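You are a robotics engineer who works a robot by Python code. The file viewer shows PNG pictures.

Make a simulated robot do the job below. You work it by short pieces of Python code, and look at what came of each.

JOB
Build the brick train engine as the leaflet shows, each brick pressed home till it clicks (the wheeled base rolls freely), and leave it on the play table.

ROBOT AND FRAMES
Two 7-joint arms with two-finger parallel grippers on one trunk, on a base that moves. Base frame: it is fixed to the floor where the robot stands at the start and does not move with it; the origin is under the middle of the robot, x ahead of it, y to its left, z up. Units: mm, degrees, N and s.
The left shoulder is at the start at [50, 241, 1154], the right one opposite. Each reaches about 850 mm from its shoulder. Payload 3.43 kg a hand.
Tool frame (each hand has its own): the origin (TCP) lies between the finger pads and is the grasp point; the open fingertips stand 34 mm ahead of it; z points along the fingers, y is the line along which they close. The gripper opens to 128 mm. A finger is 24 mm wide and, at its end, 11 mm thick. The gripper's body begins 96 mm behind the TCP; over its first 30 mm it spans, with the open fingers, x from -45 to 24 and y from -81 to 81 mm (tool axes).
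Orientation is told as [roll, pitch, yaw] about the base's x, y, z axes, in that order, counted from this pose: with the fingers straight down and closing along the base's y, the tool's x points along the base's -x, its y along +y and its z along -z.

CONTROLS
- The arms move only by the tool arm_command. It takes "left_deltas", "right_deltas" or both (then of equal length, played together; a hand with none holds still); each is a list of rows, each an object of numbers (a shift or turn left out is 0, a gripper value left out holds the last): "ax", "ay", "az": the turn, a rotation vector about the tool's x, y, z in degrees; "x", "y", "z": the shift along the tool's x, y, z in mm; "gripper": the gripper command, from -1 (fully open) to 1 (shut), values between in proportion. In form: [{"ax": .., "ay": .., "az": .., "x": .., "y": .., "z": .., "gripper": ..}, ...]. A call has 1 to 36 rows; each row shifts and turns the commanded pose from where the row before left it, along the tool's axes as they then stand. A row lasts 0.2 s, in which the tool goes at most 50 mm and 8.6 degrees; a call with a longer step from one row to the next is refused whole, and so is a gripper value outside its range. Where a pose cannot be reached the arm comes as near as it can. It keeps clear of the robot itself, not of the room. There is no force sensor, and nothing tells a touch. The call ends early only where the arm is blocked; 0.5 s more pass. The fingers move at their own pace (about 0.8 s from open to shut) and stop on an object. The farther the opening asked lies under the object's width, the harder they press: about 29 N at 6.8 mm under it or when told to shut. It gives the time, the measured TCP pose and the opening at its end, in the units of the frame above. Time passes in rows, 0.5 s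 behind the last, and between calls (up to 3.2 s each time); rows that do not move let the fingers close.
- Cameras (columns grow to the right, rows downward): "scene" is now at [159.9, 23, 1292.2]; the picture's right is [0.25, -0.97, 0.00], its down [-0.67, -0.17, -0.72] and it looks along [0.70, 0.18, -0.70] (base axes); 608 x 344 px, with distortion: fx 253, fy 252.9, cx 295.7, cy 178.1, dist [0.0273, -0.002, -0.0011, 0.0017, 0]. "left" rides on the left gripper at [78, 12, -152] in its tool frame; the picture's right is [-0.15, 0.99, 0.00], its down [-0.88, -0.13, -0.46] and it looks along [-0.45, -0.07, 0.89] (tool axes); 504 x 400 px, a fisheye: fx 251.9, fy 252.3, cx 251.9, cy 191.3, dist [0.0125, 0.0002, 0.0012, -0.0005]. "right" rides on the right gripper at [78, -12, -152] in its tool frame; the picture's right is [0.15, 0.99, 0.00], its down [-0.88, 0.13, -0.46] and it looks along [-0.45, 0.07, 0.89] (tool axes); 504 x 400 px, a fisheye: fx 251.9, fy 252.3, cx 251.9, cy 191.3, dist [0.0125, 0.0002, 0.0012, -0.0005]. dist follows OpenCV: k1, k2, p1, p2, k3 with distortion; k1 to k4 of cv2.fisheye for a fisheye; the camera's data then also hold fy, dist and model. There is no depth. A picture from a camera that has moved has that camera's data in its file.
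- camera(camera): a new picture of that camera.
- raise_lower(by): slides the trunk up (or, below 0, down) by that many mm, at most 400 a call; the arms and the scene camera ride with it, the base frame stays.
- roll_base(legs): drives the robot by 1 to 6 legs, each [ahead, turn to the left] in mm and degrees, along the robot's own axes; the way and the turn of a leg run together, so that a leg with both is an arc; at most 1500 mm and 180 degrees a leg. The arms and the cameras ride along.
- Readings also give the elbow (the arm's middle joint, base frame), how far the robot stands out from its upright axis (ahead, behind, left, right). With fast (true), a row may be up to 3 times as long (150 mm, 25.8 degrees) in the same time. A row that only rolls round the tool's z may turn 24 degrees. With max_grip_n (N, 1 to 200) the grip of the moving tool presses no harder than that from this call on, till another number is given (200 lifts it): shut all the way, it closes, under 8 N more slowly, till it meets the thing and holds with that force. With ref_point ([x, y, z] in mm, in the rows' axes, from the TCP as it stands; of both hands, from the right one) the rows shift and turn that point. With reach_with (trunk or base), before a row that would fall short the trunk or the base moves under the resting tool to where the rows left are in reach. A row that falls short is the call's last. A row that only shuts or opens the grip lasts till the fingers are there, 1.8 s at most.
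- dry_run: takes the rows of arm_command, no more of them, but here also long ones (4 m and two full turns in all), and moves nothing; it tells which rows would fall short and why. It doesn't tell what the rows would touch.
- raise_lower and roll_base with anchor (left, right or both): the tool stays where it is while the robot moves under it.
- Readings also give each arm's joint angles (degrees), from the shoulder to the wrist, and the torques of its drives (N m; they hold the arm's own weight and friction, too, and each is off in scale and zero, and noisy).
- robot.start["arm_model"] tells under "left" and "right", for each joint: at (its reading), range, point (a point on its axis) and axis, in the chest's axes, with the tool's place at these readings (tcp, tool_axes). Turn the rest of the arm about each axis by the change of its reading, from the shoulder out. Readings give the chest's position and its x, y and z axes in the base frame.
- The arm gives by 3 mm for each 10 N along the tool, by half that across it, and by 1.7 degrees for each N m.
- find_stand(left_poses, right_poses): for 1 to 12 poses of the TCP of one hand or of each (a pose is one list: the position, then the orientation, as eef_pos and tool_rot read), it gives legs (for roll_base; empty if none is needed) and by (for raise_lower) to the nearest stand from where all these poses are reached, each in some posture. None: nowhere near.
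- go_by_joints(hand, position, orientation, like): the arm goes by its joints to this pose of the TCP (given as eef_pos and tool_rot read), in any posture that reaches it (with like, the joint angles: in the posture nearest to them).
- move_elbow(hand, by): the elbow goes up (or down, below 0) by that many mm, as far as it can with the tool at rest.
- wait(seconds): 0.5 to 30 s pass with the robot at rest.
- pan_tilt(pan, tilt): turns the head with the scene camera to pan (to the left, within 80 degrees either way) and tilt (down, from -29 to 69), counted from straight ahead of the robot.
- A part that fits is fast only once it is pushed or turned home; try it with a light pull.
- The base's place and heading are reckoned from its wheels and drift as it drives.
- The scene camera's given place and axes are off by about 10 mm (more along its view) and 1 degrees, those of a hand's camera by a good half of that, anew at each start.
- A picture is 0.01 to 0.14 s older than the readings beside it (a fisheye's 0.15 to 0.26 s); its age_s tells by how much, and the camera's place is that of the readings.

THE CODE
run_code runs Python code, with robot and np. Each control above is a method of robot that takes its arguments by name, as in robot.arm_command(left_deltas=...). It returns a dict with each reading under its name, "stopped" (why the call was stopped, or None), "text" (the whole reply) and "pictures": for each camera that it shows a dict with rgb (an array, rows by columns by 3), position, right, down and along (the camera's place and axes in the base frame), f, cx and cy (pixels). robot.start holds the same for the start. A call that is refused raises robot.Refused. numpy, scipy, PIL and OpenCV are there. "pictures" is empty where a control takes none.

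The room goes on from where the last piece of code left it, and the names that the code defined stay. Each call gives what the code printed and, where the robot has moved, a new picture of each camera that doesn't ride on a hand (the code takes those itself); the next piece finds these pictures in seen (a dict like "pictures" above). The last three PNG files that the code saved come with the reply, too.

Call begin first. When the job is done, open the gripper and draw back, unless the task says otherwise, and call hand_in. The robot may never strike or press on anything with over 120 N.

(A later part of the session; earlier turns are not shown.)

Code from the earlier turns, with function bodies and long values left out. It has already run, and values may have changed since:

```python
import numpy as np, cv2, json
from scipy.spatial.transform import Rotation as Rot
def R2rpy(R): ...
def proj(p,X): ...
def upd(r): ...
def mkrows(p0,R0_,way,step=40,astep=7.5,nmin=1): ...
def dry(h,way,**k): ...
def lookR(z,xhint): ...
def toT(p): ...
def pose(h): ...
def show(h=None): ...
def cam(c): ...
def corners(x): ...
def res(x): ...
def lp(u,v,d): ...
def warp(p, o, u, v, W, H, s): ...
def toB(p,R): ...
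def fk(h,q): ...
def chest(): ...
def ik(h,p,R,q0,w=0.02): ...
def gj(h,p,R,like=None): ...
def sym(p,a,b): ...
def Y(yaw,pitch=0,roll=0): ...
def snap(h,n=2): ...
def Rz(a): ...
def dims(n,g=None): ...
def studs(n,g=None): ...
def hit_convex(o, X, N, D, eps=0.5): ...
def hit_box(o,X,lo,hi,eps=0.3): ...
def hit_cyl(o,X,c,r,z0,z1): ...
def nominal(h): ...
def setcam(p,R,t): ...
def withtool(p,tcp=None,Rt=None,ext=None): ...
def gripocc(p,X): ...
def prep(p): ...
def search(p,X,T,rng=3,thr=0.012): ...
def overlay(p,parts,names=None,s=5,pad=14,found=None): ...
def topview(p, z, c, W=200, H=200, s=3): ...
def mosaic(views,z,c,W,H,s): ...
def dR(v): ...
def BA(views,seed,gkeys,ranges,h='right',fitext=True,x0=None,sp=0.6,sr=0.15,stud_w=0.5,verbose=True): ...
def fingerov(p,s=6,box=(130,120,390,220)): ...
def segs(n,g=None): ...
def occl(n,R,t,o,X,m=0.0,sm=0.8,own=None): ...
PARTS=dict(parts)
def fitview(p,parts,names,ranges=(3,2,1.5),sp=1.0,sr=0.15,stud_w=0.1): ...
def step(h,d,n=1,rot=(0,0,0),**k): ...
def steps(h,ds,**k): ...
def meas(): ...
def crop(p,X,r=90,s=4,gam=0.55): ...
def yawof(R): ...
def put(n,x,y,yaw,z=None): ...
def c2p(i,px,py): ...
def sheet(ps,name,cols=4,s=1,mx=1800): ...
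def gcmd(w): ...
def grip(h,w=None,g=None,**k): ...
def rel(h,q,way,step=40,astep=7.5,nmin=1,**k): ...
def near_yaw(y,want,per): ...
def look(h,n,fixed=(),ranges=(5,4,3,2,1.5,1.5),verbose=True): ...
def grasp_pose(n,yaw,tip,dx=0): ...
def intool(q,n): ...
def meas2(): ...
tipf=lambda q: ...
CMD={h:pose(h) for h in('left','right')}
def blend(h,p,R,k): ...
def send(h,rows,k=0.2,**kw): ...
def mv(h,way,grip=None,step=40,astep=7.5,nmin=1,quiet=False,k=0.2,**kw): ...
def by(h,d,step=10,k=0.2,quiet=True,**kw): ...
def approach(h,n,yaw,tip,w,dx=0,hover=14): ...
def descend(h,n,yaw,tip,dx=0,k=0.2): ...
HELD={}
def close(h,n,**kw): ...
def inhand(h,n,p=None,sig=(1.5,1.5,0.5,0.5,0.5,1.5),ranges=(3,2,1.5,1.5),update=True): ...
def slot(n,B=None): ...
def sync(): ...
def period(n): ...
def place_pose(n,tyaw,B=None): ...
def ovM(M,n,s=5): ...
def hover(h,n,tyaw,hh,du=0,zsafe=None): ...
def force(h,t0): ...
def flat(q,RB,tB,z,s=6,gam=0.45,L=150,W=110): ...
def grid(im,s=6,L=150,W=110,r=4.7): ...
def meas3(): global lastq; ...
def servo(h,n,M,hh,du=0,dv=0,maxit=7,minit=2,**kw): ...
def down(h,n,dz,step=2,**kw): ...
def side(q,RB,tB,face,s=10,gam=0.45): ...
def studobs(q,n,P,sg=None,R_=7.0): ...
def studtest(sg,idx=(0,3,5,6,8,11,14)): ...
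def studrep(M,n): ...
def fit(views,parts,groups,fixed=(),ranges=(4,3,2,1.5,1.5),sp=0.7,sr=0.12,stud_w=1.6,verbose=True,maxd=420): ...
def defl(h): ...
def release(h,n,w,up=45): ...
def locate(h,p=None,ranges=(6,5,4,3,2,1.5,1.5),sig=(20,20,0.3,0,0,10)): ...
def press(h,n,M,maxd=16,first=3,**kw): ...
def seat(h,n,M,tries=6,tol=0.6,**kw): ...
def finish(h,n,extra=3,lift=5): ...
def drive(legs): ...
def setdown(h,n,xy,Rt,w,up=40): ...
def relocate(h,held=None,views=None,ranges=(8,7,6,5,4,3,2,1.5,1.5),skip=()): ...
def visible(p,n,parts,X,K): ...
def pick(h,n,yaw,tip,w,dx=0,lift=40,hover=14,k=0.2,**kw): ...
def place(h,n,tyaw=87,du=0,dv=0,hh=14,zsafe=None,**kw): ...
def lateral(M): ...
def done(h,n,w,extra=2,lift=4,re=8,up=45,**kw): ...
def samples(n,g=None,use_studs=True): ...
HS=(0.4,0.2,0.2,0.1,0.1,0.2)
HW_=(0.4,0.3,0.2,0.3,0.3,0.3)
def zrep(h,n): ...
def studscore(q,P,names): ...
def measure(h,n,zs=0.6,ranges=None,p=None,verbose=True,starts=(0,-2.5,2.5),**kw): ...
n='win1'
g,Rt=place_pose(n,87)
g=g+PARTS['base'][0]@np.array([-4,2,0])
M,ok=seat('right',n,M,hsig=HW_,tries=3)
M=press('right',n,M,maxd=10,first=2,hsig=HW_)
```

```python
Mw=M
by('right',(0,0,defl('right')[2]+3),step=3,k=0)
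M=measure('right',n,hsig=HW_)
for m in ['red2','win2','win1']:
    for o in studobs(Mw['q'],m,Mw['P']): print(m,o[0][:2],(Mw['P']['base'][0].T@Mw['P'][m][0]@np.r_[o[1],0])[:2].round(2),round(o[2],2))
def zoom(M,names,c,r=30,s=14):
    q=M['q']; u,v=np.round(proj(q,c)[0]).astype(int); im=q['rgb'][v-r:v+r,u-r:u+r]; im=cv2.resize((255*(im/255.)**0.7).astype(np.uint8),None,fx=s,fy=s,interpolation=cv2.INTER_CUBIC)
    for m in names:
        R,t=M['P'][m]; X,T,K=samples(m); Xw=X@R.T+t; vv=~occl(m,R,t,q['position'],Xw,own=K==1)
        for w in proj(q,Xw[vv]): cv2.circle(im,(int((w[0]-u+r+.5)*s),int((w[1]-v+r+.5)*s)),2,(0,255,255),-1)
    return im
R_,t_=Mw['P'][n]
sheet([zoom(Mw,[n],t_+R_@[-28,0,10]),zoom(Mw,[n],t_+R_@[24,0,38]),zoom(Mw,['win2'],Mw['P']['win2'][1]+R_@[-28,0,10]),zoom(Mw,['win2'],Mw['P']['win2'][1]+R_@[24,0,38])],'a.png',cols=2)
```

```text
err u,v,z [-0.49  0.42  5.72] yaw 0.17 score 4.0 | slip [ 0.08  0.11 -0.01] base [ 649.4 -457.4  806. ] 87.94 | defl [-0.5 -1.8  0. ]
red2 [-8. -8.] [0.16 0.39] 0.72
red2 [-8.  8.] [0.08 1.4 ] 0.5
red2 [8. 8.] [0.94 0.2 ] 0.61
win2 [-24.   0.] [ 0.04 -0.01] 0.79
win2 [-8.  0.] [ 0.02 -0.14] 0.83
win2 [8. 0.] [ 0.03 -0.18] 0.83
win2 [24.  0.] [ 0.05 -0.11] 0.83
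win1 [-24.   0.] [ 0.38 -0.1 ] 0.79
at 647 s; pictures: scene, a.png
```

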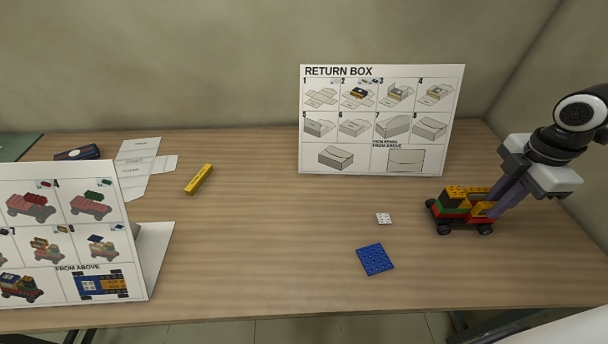

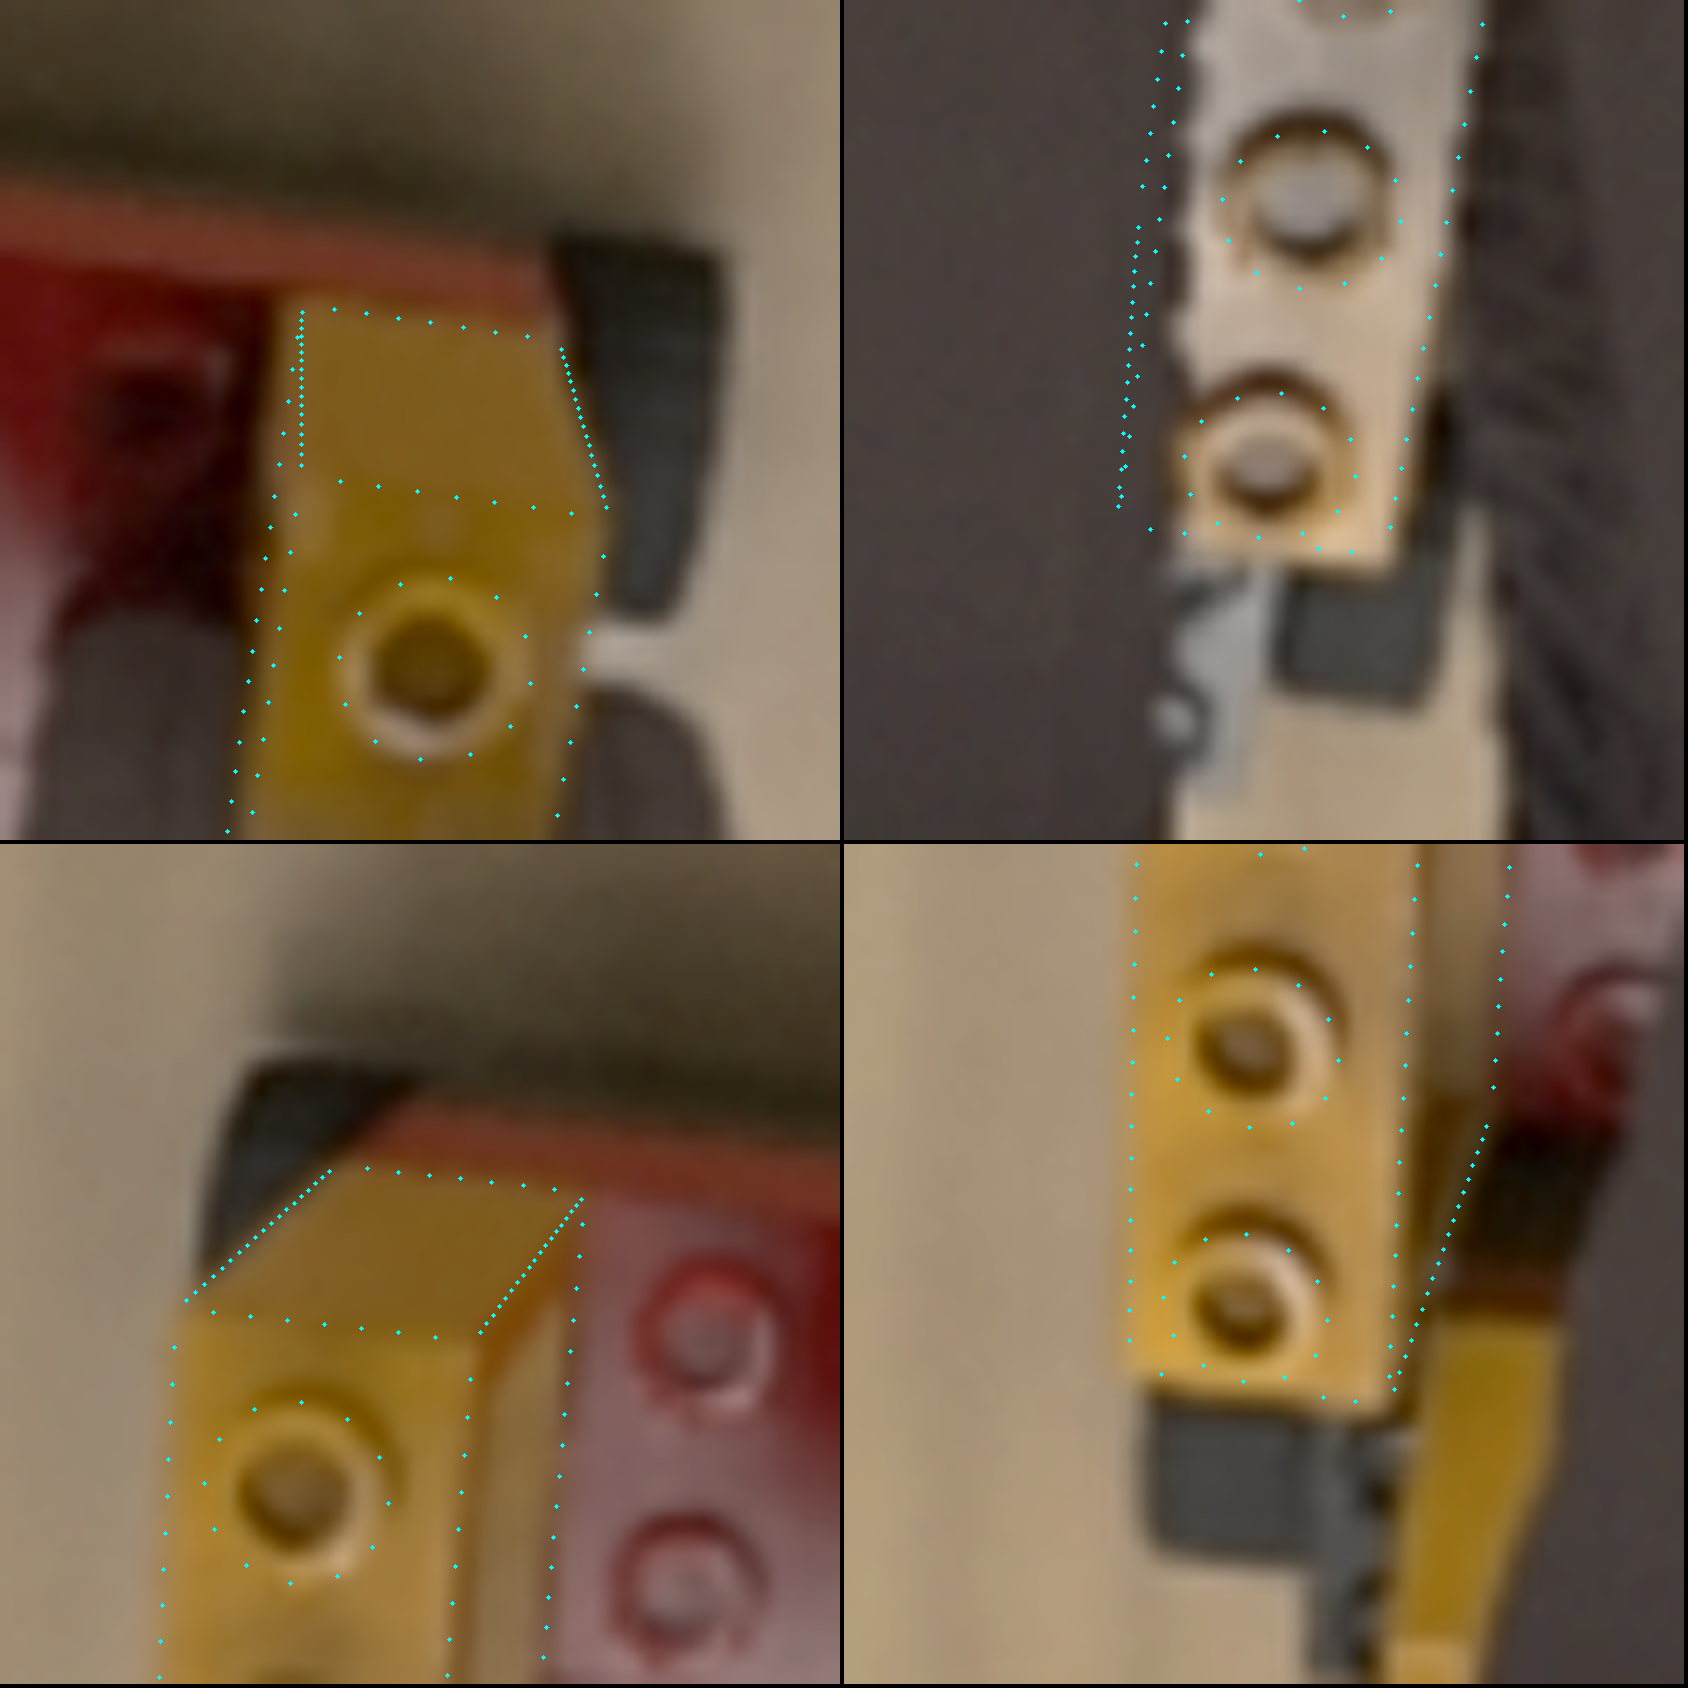

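```python
Rl,tl=HELD[n]; HELD[n]=(Rot.from_euler('x',1.2,degrees=True).as_matrix()@Rl,np.array([tl[0]+0.1,-0.65,tl[2]]))
HW2=(0.2,0.1,0.1,0.1,0.1,0.2)
g,Rt=place_pose(n,87); mv('right',[(CMD['right'][0]+[0,0,3],None),(g+[0,0,9]+PARTS['base'][0]@np.array([-1,1,0]),Rt)],step=4,k=0)
M=measure('right',n,hsig=HW2); BIAS=np.array([0.1,0,-1.2])
M=servo('right',n,M,6.5,minit=1,hsig=HW2)
M,ok=seat('right',n,M,hsig=HW2,tries=3); print(ok,zrep('right',n))
R_,t_=M['P'][n]; sheet([zoom(M,[n],t_+R_@[-28,0,10]),zoom(M,[n],t_+R_@[24,0,38])],'a.png',cols=2)
```

```text
right [ 622.3 -492.7  887.4] [ 1.   0.2 88.7] w 14.5 el [ 355. -572. 1213.] q [72, 97, -90, 100, 89, -74, -68] chest 1209
err u,v,z [-2.53  1.03 10.83] yaw 0.07 score 3.9 | slip [ 0.02  0.05 -0.  ] base [ 648.3 -457.3  806.3] 88.17 | defl [-1.3 -1.4  2.5]
err u,v,z [ 0.23 -0.22  5.57] yaw -0.37 score 4.4 | slip [ 0.02  0.04 -0.  ] base [ 649.7 -457.3  806.2] 88.05 | defl [ 0.4 -1.2  2. ]
  contact: lateral [ 0.14 -0.22] defl 2.0
True 6.3
at 650 s; pictures: scene, a.png
```

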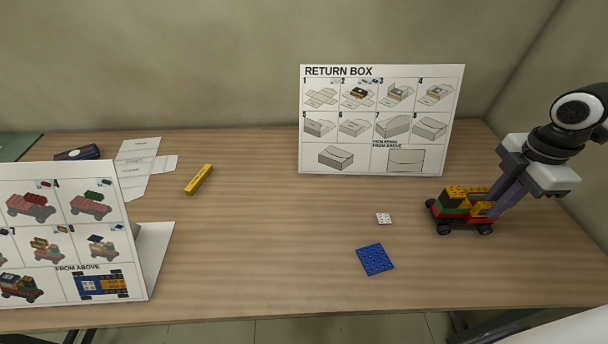

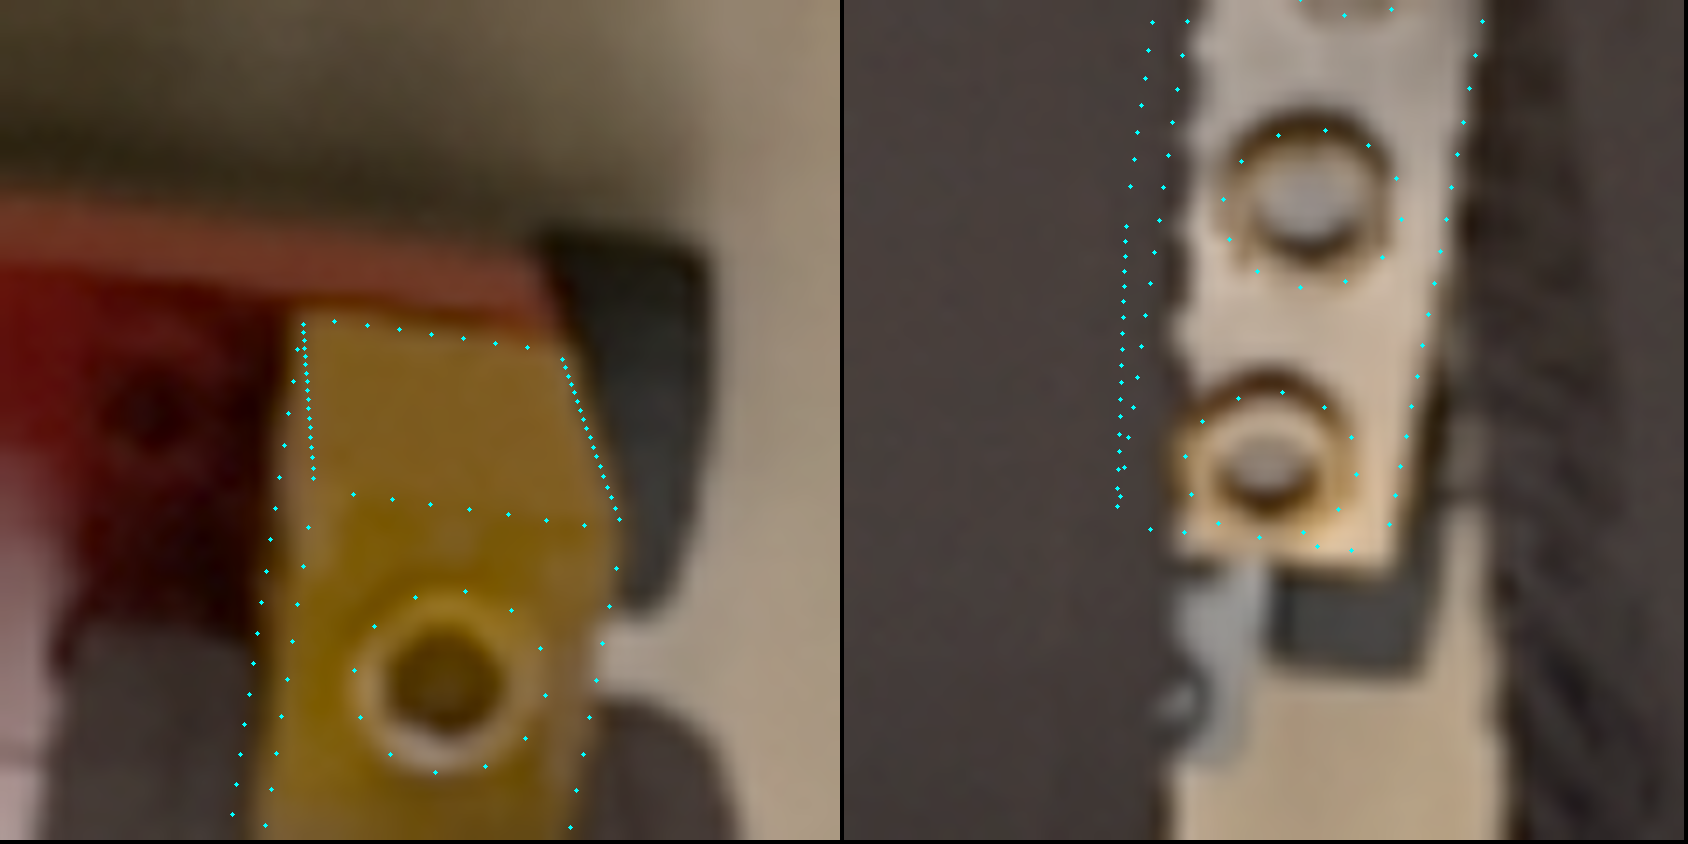

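```python
CMD['right']=(CMD['right'][0]+[0,0,1.6],CMD['right'][1])
for i in range(3):
    M=down('right',n,2,hsig=HW2); print('    z by reading',zrep('right',n))
```

```text
err u,v,z [ 0.02 -0.09  3.14] yaw -0.29 score 4.4 | slip [ 0.02  0.06 -0.  ] base [ 650.9 -456.3  806.2] 87.96 | defl [ 1.5 -0.3 -0.1]
    z by reading 3.8
err u,v,z [ 0.92 -0.08  1.39] yaw -0.43 score 3.9 | slip [ 0.01  0.05 -0.  ] base [ 649.3 -456.7  806. ] 88.1 | defl [ 0.   0.1 -0. ]
    z by reading 1.9
err u,v,z [ 0.91 -0.12  1.  ] yaw -0.38 score 3.9 | slip [ 0.01  0.05 -0.  ] base [ 649.3 -456.4  806. ] 88.06 | defl [-0.1  0.4  1.6]
    z by reading 1.5
at 653 s; pictures: scene
```

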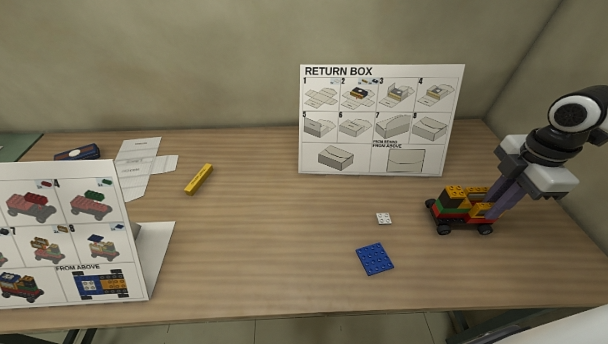

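```python
BIAS=np.array([0.9,-0.1,-1.4])
M=press('right',n,M,maxd=9,first=2,hsig=HW2); print(zrep('right',n)); sheet([ovM(M,n)],'a.png')
```

```text
err u,v,z [0.57 0.14 2.09] yaw -0.48 score 3.8 | slip [ 0.01  0.05 -0.  ] base [ 649.2 -456.5  806.4] 88.16 | defl [-0.4 -0.1  5.1]
err u,v,z [ 0.89 -0.13 -1.89] yaw -0.33 score 4.0 | slip [ 0.01  0.06 -0.01] base [ 649.8 -456.4  806.1] 88.0 | defl [0.5 0.4 2.8]
      F [ 0.1  0.3 -1.9]
err u,v,z [ 0.9  -0.23 -2.16] yaw -0.34 score 4.0 | slip [ 0.01  0.06 -0.01] base [ 649.8 -456.3  806.1] 88.01 | defl [0.4 0.5 4.5]
      F [ 1.   0.3 -7.9]
err u,v,z [ 0.89 -0.25 -2.15] yaw -0.37 score 4.0 | slip [ 0.    0.06 -0.01] base [ 649.9 -456.   806. ] 88.04 | defl [0.4 0.7 6.5]
      F [ 0.4 -0.  -9.6]
home
-1.6
at 656 s; pictures: scene, a.png
```

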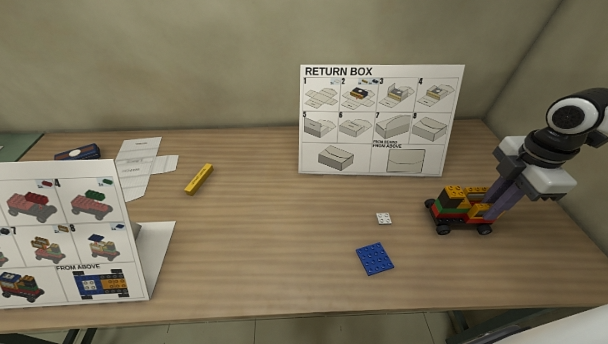

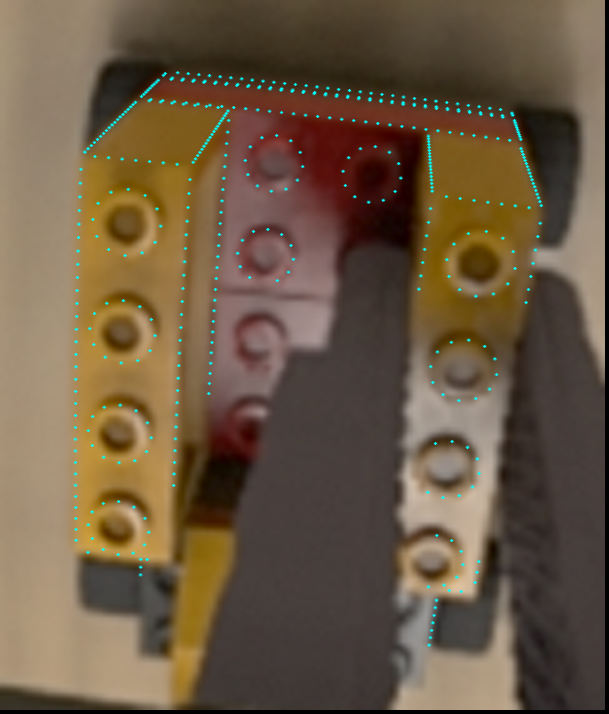

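```python
a=done('right',n,26,hsig=HW2,lift=3,re=7,up=85); print(fit.med)
mv('right',([590,-300,965],Y(14)))
n='blue'
q=approach('right',n,14,1.2,86)
g,Rt=grasp_pose(n,14,5); mv('right',(g,Rt),step=10); q=look('right',n)
q=descend('right',n,14,1.2,k=0); print(defl('right').round(1)); sheet([a,overlay(q,PARTS,[n],pad=30)],'a.png')
```

```text
err u,v,z [ 0.9  -0.26 -2.13] yaw -0.39 score 3.9 | slip [ 0.01  0.05 -0.01] base [ 650.  -455.8  806. ] 88.06 | defl [0.5 0.9 8.5]
err u,v,z [ 0.7  -0.08 -1.29] yaw -0.43 score 3.8 | slip [ 0.01  0.06 -0.  ] base [ 648.7 -457.4  806.4] 87.9 | defl [-1.1 -0.8  1.2]
err u,v,z [ 0.96 -0.39 -2.68] yaw -0.14 score 3.9 | slip [ 0.01  0.05 -0.  ] base [ 648.4 -457.7  807.4] 87.81 | defl [-0.2 -0.4 -1.3]
PULL TEST: hand rose 0.5 gap change -1.4
err u,v,z [ 0.75 -0.1  -1.49] yaw -0.44 score 3.9 | slip [ 0.01  0.05 -0.  ] base [ 647.8 -456.8  806.4] 88.21 | defl [-1.6 -0.3  8. ]
err u,v,z [ 0.91 -0.18 -2.05] yaw -0.42 score 4.0 | slip [ 0.01  0.04 -0.01] base [ 647.8 -458.3  806.1] 88.2 | defl [-1.5 -1.7 -0.4]
  base [ 648.6  -458.14  805.68] [ 0.    0.   88.09] d [ 0.77  0.18  0.08  0.    0.   -0.11] med 0.5
{'base': 0.5, 'red2': 0.45, 'win2': 0.19, 'win1': 0.27}
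right [ 587.6 -301.5  963.5] [-0.3  0.  14.2] w 26.6 el [ 420. -551. 1201.] q [74, 84, -76, 126, 87, -90, 45] chest 1212
right [ 551.6 -224.7  836. ] [-0.3  0.1 14.2] w 85.5 el [ 476. -501. 1153.] q [66, 68, -93, 126, 68, -76, 64] chest 1208
  blue [ 550.74 -224.54  779.29] [ 0.    0.   14.68] d [-0.75 -1.32  0.    0.    0.    0.19] med 0.2
right [ 550.6 -224.9  816. ] [ 0.   0.  14.6] w 85.5 el [ 478. -500. 1146.] q [64, 67, -94, 124, 65, -73, 64] chest 1208
  blue [ 550.95 -224.17  779.29] [ 0.    0.   14.52] d [ 0.21  0.37  0.    0.    0.   -0.17] med 0.18
  blue [ 551.42 -223.99  779.29] [ 0.    0.   14.69] d [0.46 0.18 0.   0.   0.   0.17] med 0.17
in tool [-0.09 -0.18 34.62] tool [ 551.1 -223.8  813.9] [-0.09 -0.21 14.7 ] brick yaw 14.69 cmd [ 551.  -224.2  814.5]
[ 0.2  0.3 -0.2]
at 675 s; pictures: scene, a.png
```

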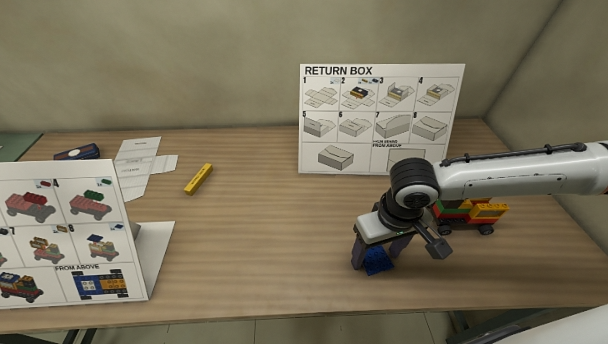

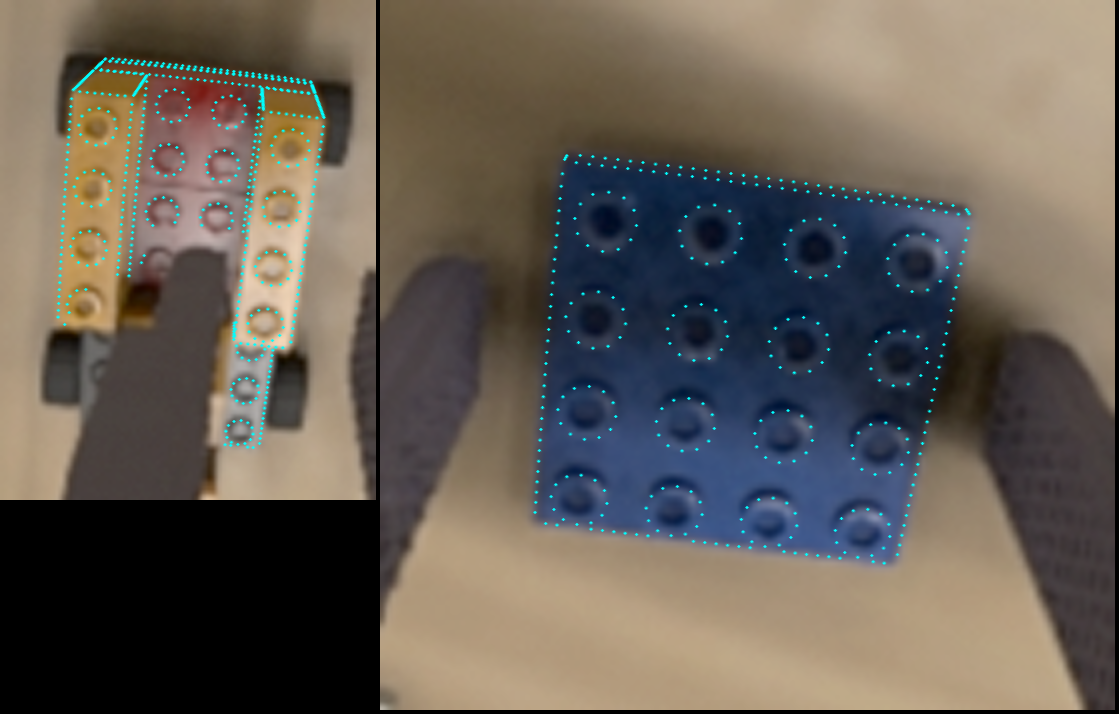

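```python
q=close('right',n); a=overlay(q,PARTS,[n],pad=20,s=4)
by('right',(0,0,40),step=15); q=inhand('right',n); b=overlay(q,PARTS,[n],pad=20,s=4)
g,Rt=place_pose(n,-92)
mv('right',[([560,-230,955],None),([620,-350,955],Y(-40)),([*g[:2],955],Rt),(g+[0,0,14],Rt)])
BIAS=np.zeros(3); M=measure('right',n,hsig=HS,starts=(0,-2.5,2.5,-5,5)); print(fit.med); sheet([a,b,ovM(M,n)],'a.png')
```

```text
blue [ 551.65 -223.69  779.29] [ 0.   0.  14.7] d [0.24 0.3  0.   0.   0.   0.02] med 0.14
width 63.1 held [-0.32  0.12 34.84] [0.1  0.21 0.  ]
in hand [-0.35  0.13 34.89] [ 0.05  0.41 -0.03] w 63.1
right [ 647.4 -489.4  918. ] [  0.   -0.8 -92. ] w 63.1 el [ 366. -571. 1214.] q [68, 94, -79, 97, 90, -79, 113] chest 1208
err u,v,z [-0.7  -0.53 14.21] yaw 0.16 score 6.2 | slip [ 0.04 -0.16 -0.02] base [ 647.5 -457.5  805.4] 87.89 | defl [-0.2  0.1  0.1]
{'base': 0.31, 'red1': 0.21, 'slope': 0.42, 'blk1': 0.14, 'oplate': 0.21, 'win2': 0.32, 'win1': 0.61, 'blue': 0.16}
at 683 s; pictures: scene, a.png
```

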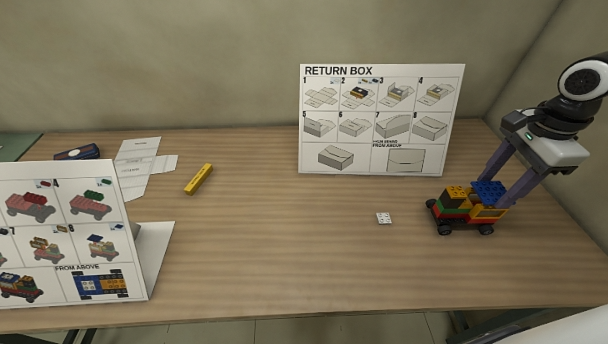

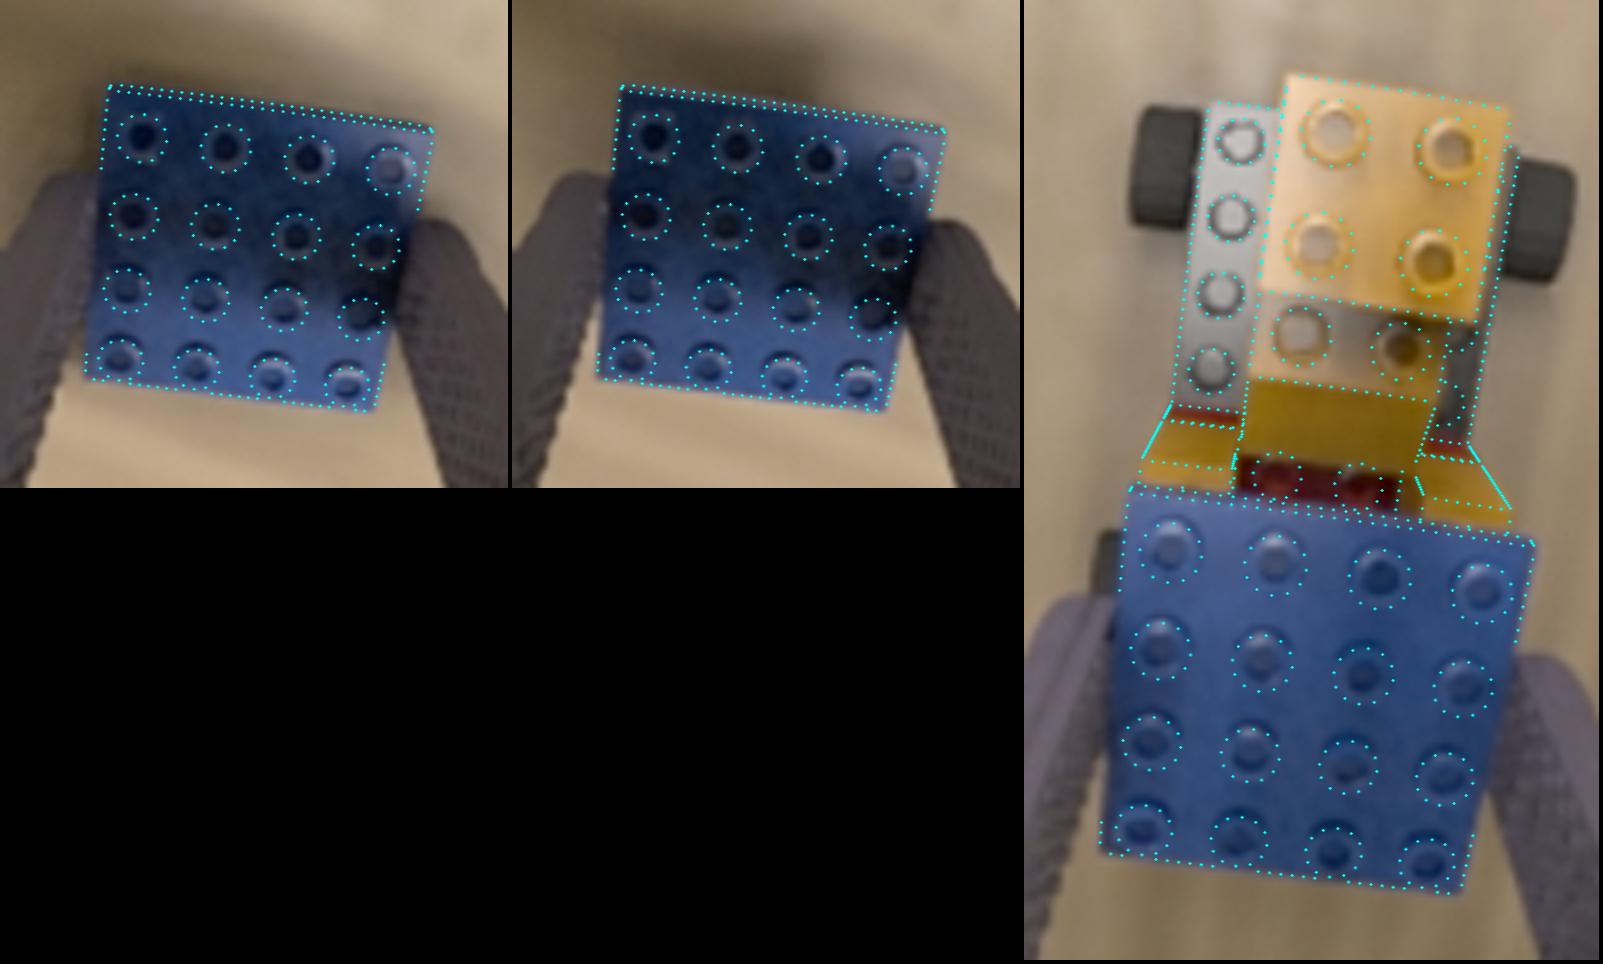

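```python
mv('right',(CMD['right'][0],CMD['right'][1]@dR([0,0.0,0])@np.eye(3)),quiet=True)
mv('right',(CMD['right'][0]+[0,0,-3],Y(R2rpy(CMD['right'][1])[2],-0.1)))
M=measure('right',n,hsig=HS)
M=servo('right',n,M,7,minit=2,hsig=HS)
for i in range(4):
    M=down('right',n,2,hsig=HS); print('    z by reading',zrep('right',n))
    if defl('right')[2]>2: break
```

```text
right [ 647.6 -487.7  915.9] [  0.   -0.3 -91.9] w 63.1 el [ 366. -571. 1214.] q [68, 94, -80, 97, 90, -78, 112] chest 1208
err u,v,z [-0.42 -0.64 11.55] yaw 0.02 score 6.1 | slip [ 0.02 -0.15 -0.03] base [ 647.8 -455.9  805.8] 88.01 | defl [0.2 1.4 0.6]
err u,v,z [-0.35  0.13  7.34] yaw 0.04 score 6.0 | slip [ 0.03 -0.16 -0.03] base [ 649.2 -456.7  805.7] 88.01 | defl [1.4 0.3 0.8]
err u,v,z [-0.24 -0.03  7.35] yaw 0.05 score 5.9 | slip [ 0.04 -0.16 -0.03] base [ 649.1 -456.8  805.7] 88.0 | defl [1.5 0.2 1. ]
err u,v,z [-0.24 -0.05  4.16] yaw 0.03 score 6.0 | slip [ 0.03 -0.15 -0.03] base [ 648.9 -455.8  805.4] 88.0 | defl [ 1.3  1.2 -0.5]
    z by reading 3.9
err u,v,z [-0.18 -0.15  3.22] yaw 0.04 score 5.9 | slip [ 0.04 -0.16 -0.02] base [ 647.8 -456.4  805.8] 87.91 | defl [0.3 0.7 1. ]
    z by reading 3.4
err u,v,z [-0.22 -0.13  3.04] yaw -0.02 score 6.0 | slip [ 0.02 -0.15 -0.03] base [ 647.8 -456.1  805.8] 87.95 | defl [0.3 0.9 2.8]
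    z by reading 3.2
at 689 s; pictures: scene
```

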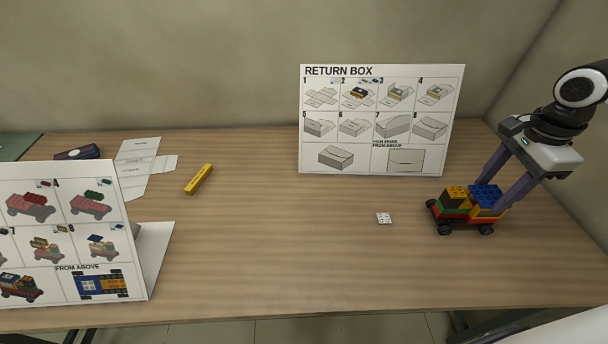

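```python
M=press('right',n,M,maxd=13,first=2,hsig=HS); print(zrep('right',n)); sheet([ovM(M,n)],'a.png')
```

```text
err u,v,z [-0.17 -0.09  2.78] yaw -0.05 score 5.7 | slip [ 0.05 -0.16 -0.02] base [ 647.8 -456.8  805.8] 87.99 | defl [0.2 0.3 4.6]
err u,v,z [-0.17 -0.12  2.72] yaw -0.02 score 5.7 | slip [ 0.05 -0.16 -0.02] base [ 647.8 -456.2  805.8] 87.97 | defl [0.2 0.8 6.5]
      F [ 0.3 -0.2 -7.3]
err u,v,z [-0.16 -0.03  2.22] yaw -0.1 score 5.8 | slip [ 0.06 -0.18 -0.03] base [ 649.  -456.4  805.7] 88.14 | defl [1.4 0.6 7.9]
      F [  1.6  -0.5 -11.6]
err u,v,z [-0.16 -0.08  2.48] yaw -0.08 score 5.8 | slip [ 0.04 -0.16 -0.03] base [ 650.3 -456.   806. ] 88.14 | defl [ 2.7  1.1 10.4]
      F [  2.1  -0.4 -14.3]
err u,v,z [-0.13 -0.06 -0.13] yaw -0.0 score 5.7 | slip [ 0.1  -0.18 -0.02] base [ 649.3 -456.8  805.7] 88.08 | defl [1.5 0.  9.5]
      F [  0.9  -0.6 -15. ]
home
-0.1
at 694 s; pictures: scene, a.png
```

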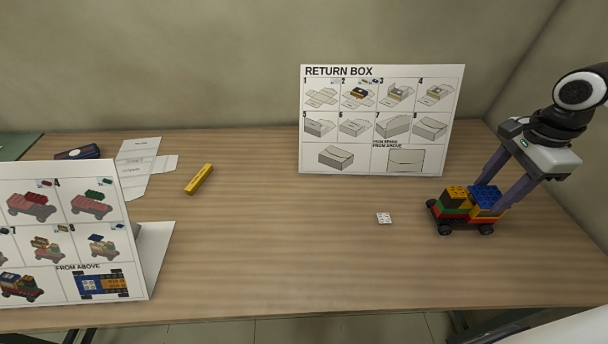

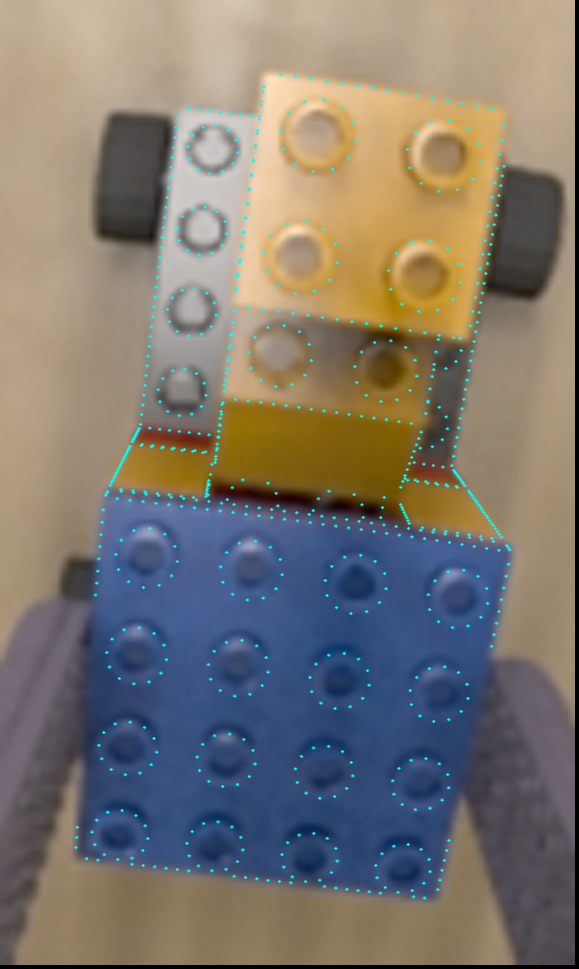

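```python
a=done('right',n,84,hsig=HS,extra=3,lift=7,re=10,up=55); print(fit.med)
mv('right',([650,-330,955],Y(-40)))
n='white'
_dims=dims
def dims(n,g=None):
    a,b,H=_dims(n,g)
    return (a+0.5,b+0.5,H) if n=='white' else (a,b,H)
q=approach('right',n,0,2.6,54)
g,Rt=grasp_pose(n,0,6); mv('right',(g,Rt),step=10); q=look('right',n)
q=descend('right',n,0,2.6,k=0); print(defl('right').round(1)); sheet([a,overlay(q,PARTS,[n],pad=30)],'a.png')
```

```text
err u,v,z [-0.18 -0.11 -0.21] yaw 0.01 score 6.3 | slip [ 0.08 -0.18 -0.03] base [ 648.3 -456.   805.7] 88.05 | defl [ 0.9  0.7 12.4]
err u,v,z [-0.17 -0.08 -0.62] yaw 0.05 score 5.6 | slip [ 0.07 -0.17 -0.03] base [ 648.7 -458.2  805.5] 88.11 | defl [ 1.3 -1.4 -0.6]
err u,v,z [-0.17  0.15 -0.25] yaw -0.12 score 5.6 | slip [ 0.07 -0.17 -0.03] base [ 648.8 -456.9  810.7] 88.29 | defl [ 1.8 -0.  -2. ]
PULL TEST: hand rose 5.6 gap change 0.4
err u,v,z [-0.11 -0.12  0.35] yaw 0.06 score 6.2 | slip [ 0.07 -0.18 -0.03] base [ 647.9 -456.1  806.1] 88.1 | defl [ 0.6  0.8 11. ]
err u,v,z [-0.14 -0.14 -0.26] yaw 0.1 score 5.8 | slip [ 0.07 -0.17 -0.03] base [ 647.7 -456.5  805.7] 88.07 | defl [ 0.4  0.4 -0.5]
  base [ 648.33 -456.81  805.72] [ 0.    0.   88.08] d [ 0.66 -0.29  0.12  0.    0.    0.01] med 0.29
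{'base': 0.29, 'red1': 0.15, 'slope': 0.26, 'blk1': 0.15, 'oplate': 0.2, 'win2': 0.47, 'win1': 0.22, 'blue': 0.26}
right [ 651.6 -330.6  956.4] [ -0.1  -0.1 -40. ] w 83.9 el [ 432. -539. 1186.] q [69, 80, -70, 111, 86, -91, 88] chest 1208
right [ 657.7 -275.7  836.3] [-0.1  0.  -1. ] w 53.7 el [ 475. -502. 1149.] q [62, 68, -81, 105, 75, -77, 56] chest 1208
  white [ 656.75 -275.58  779.29] [ 0.    0.   -1.36] d [ 0.35 -0.31  0.    0.    0.   -0.4 ] med 0.21
right [ 656.8 -275.3  818.5] [-0.1  0.  -1. ] w 53.7 el [ 479. -501. 1143.] q [61, 66, -83, 103, 74, -74, 56] chest 1212
  white [ 656.28 -275.09  779.29] [ 0.  0. -1.] d [-0.47  0.49  0.    0.    0.    0.36] med 0.15
  white [ 656.29 -275.94  779.29] [ 0.    0.   -0.97] d [ 0.01 -0.85  0.    0.    0.    0.03] med 0.14
in tool [-0.15 -1.11 36.85] tool [ 656.2 -274.8  816.1] [-0.1 -0.  -1. ] brick yaw -0.97 cmd [ 656.3 -275.1  815.9]
[-0.1  0.3  0.2]
at 713 s; pictures: scene, a.png
```

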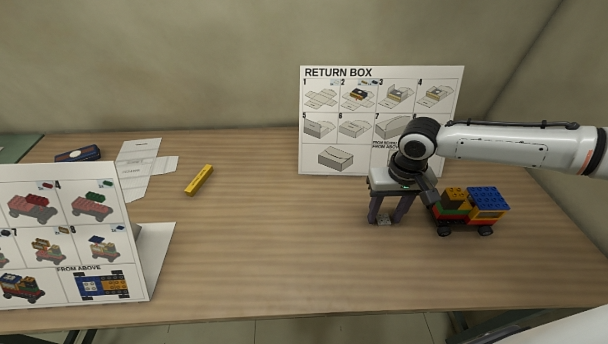

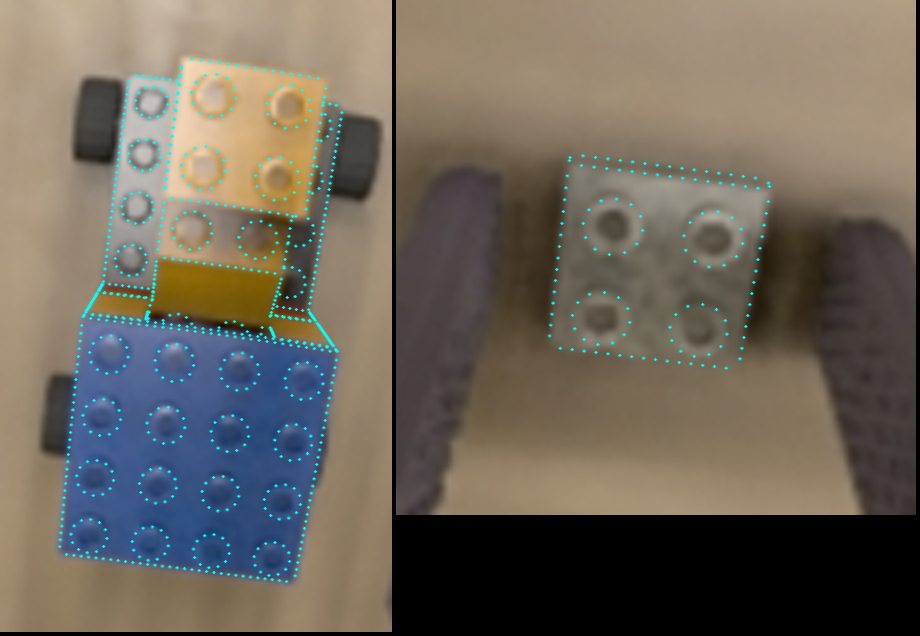

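```python
q=close('right',n); a=overlay(q,PARTS,[n],pad=20,s=5)
by('right',(0,0,40),step=15); q=inhand('right',n,sig=(1.0,0.5,0.3,0.3,0.3,0.5)); b=overlay(q,PARTS,[n],pad=20,s=5)
g,Rt=place_pose(n,-92)
mv('right',[([656,-280,960],None),([650,-380,960],Y(-50)),([*g[:2],960],Rt),(g+[0,0,14],Rt)])
BIAS=np.zeros(3); M=measure('right',n,hsig=HS,starts=(0,-2.5,2.5,-5,5)); print(fit.med); sheet([a,b,ovM(M,n)],'a.png')
```

```text
white [ 656.38 -274.79  779.29] [ 0.    0.   -1.44] d [ 0.09  1.15  0.    0.    0.   -0.47] med 0.17
width 31.1 held [-0.17  0.18 36.85] [ 0.1   0.   -0.44]
in hand [ 0.06  0.18 36.87] [ 0.1   0.03 -0.43] w 31.1
right [ 646.4 -488.   925.8] [  0.    0.  -91.6] w 31.1 el [ 362. -570. 1222.] q [62, 95, -73, 98, 91, -78, 112] chest 1212
err u,v,z [ 0.43  0.2  13.05] yaw 0.02 score 6.3 | slip [-0.12 -0.12 -0.05] base [ 647.5 -456.5  805.5] 88.07 | defl [-0.4  0.6 -0.9]
{'base': 0.44, 'red1': 0.15, 'green': 0.47, 'slope': 0.3, 'blk1': 0.13, 'oplate': 0.21, 'win2': 0.26, 'win1': 0.34, 'blue': 0.27, 'white': 0.22}
at 720 s; pictures: scene, a.png
```

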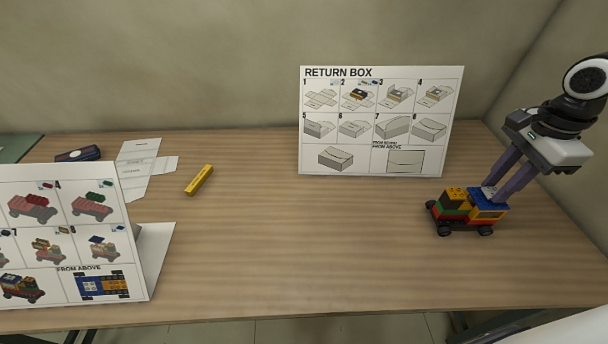

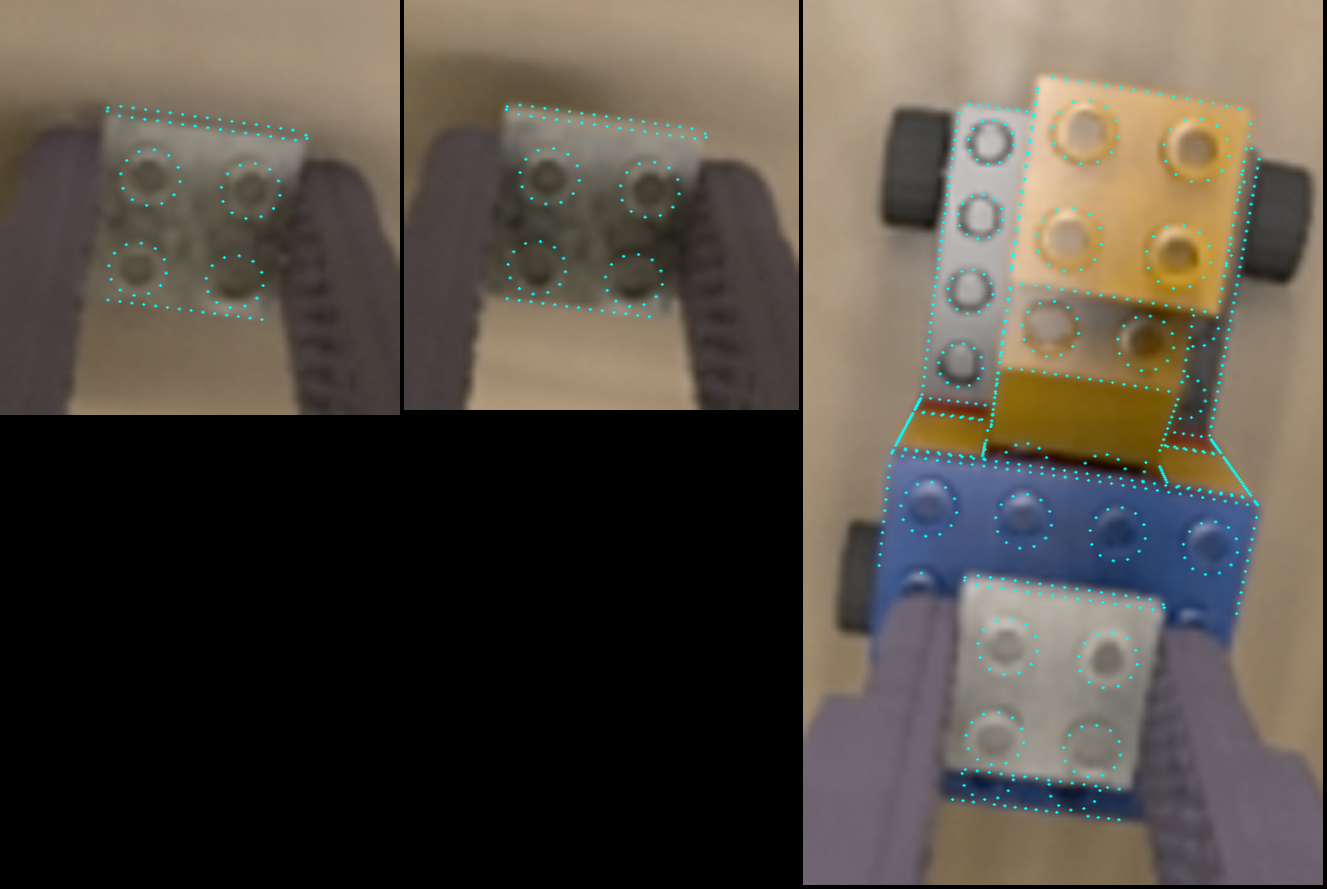

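```python
M=servo('right',n,M,7,minit=2,hsig=HS)
for i in range(4):
    M=down('right',n,2,hsig=HS); print('    z by reading',zrep('right',n))
    if defl('right')[2]>1.7: break
```

```text
err u,v,z [-0.23 -0.67  7.3 ] yaw 0.03 score 6.4 | slip [-0.11 -0.13 -0.05] base [ 646.7 -457.1  805.7] 88.06 | defl [-0.5 -0.2 -0.5]
err u,v,z [-0.43  0.38  6.2 ] yaw 0.04 score 5.8 | slip [-0.11 -0.12 -0.05] base [ 647.9 -457.7  805.5] 88.05 | defl [ 0.3 -1.3 -1.6]
err u,v,z [-0.11 -0.3   5.24] yaw 0.03 score 6.6 | slip [-0.11 -0.12 -0.05] base [ 647.7 -457.   806.3] 88.06 | defl [ 0.7 -0.3  0.3]
    z by reading 5.9
err u,v,z [-1.17 -0.28  3.51] yaw -0.01 score 6.9 | slip [-0.1  -0.12 -0.04] base [ 646.9 -456.9  805.3] 88.1 | defl [-0.2 -1.3 -0.5]
    z by reading 3.1
err u,v,z [-1.19 -0.15  3.48] yaw -0.03 score 7.0 | slip [-0.09 -0.12 -0.04] base [ 646.8 -456.4  805.3] 88.02 | defl [-0.4 -0.9  1.5]
    z by reading 3.1
err u,v,z [-1.19 -0.05  3.47] yaw -0.08 score 7.3 | slip [-0.1  -0.13 -0.04] base [ 647.1 -454.5  805.3] 88.07 | defl [-0.4  0.9  3.5]
    z by reading 3.1
at 726 s; pictures: scene
```

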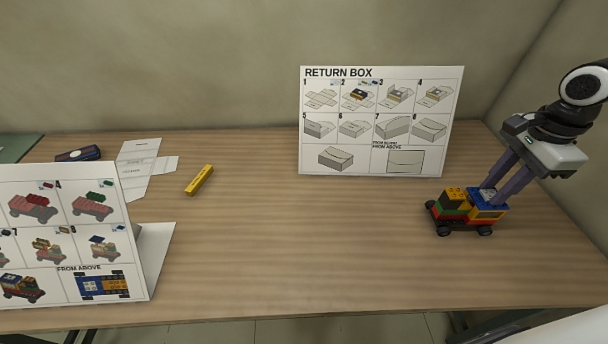

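```python
ZS=3.4
M,ok=seat('right',n,M,hsig=HS,tries=4,tol=0.55); print(ok,zrep('right',n))
```

```text
contact: lateral [-1.19 -0.06] defl 3.5
err u,v,z [0.54 1.43 4.35] yaw -0.0 score 6.1 | slip [-0.1  -0.13 -0.04] base [ 648.5 -457.1  805.3] 88.09 | defl [-0.  -0.8 -1.1]
err u,v,z [0.7  1.33 3.84] yaw 0.01 score 5.7 | slip [-0.09 -0.14 -0.04] base [ 647.9 -457.5  805.6] 87.98 | defl [-0.6 -0.9  1.8]
  contact: lateral [0.7  1.31] defl 1.8
err u,v,z [ 0.64 -0.25  5.12] yaw 0.16 score 6.9 | slip [-0.11 -0.13 -0.05] base [ 646.8 -457.4  805.6] 87.93 | defl [-1.1 -0.3 -0.8]
err u,v,z [ 0.76 -0.21  3.86] yaw 0.01 score 6.6 | slip [-0.1  -0.12 -0.05] base [ 648.  -457.4  805.7] 87.98 | defl [ 0.  -0.2  2. ]
  contact: lateral [ 0.76 -0.23] defl 2.0
err u,v,z [ 0.73 -0.26  5.71] yaw 0.12 score 6.8 | slip [-0.1  -0.13 -0.05] base [ 647.  -457.9  805.9] 87.97 | defl [-0.7 -0.2  0. ]
err u,v,z [-0.21 -0.06  2.65] yaw -0.15 score 6.2 | slip [-0.09 -0.12 -0.04] base [ 648.6 -457.2  805.2] 88.04 | defl [ 0.4 -0.5  0.8]
err u,v,z [-0.2  -0.14  2.26] yaw -0.14 score 6.5 | slip [-0.09 -0.13 -0.04] base [ 648.6 -457.   805.2] 88.03 | defl [ 0.7 -0.4  1.4]
err u,v,z [-0.19 -0.17  2.19] yaw -0.14 score 6.4 | slip [-0.07 -0.12 -0.03] base [ 648.6 -456.9  805.2] 88.03 | defl [ 0.6 -0.2  2.3]
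  contact: lateral [-0.19 -0.18] defl 2.3
True 1.7
at 736 s; pictures: scene
```

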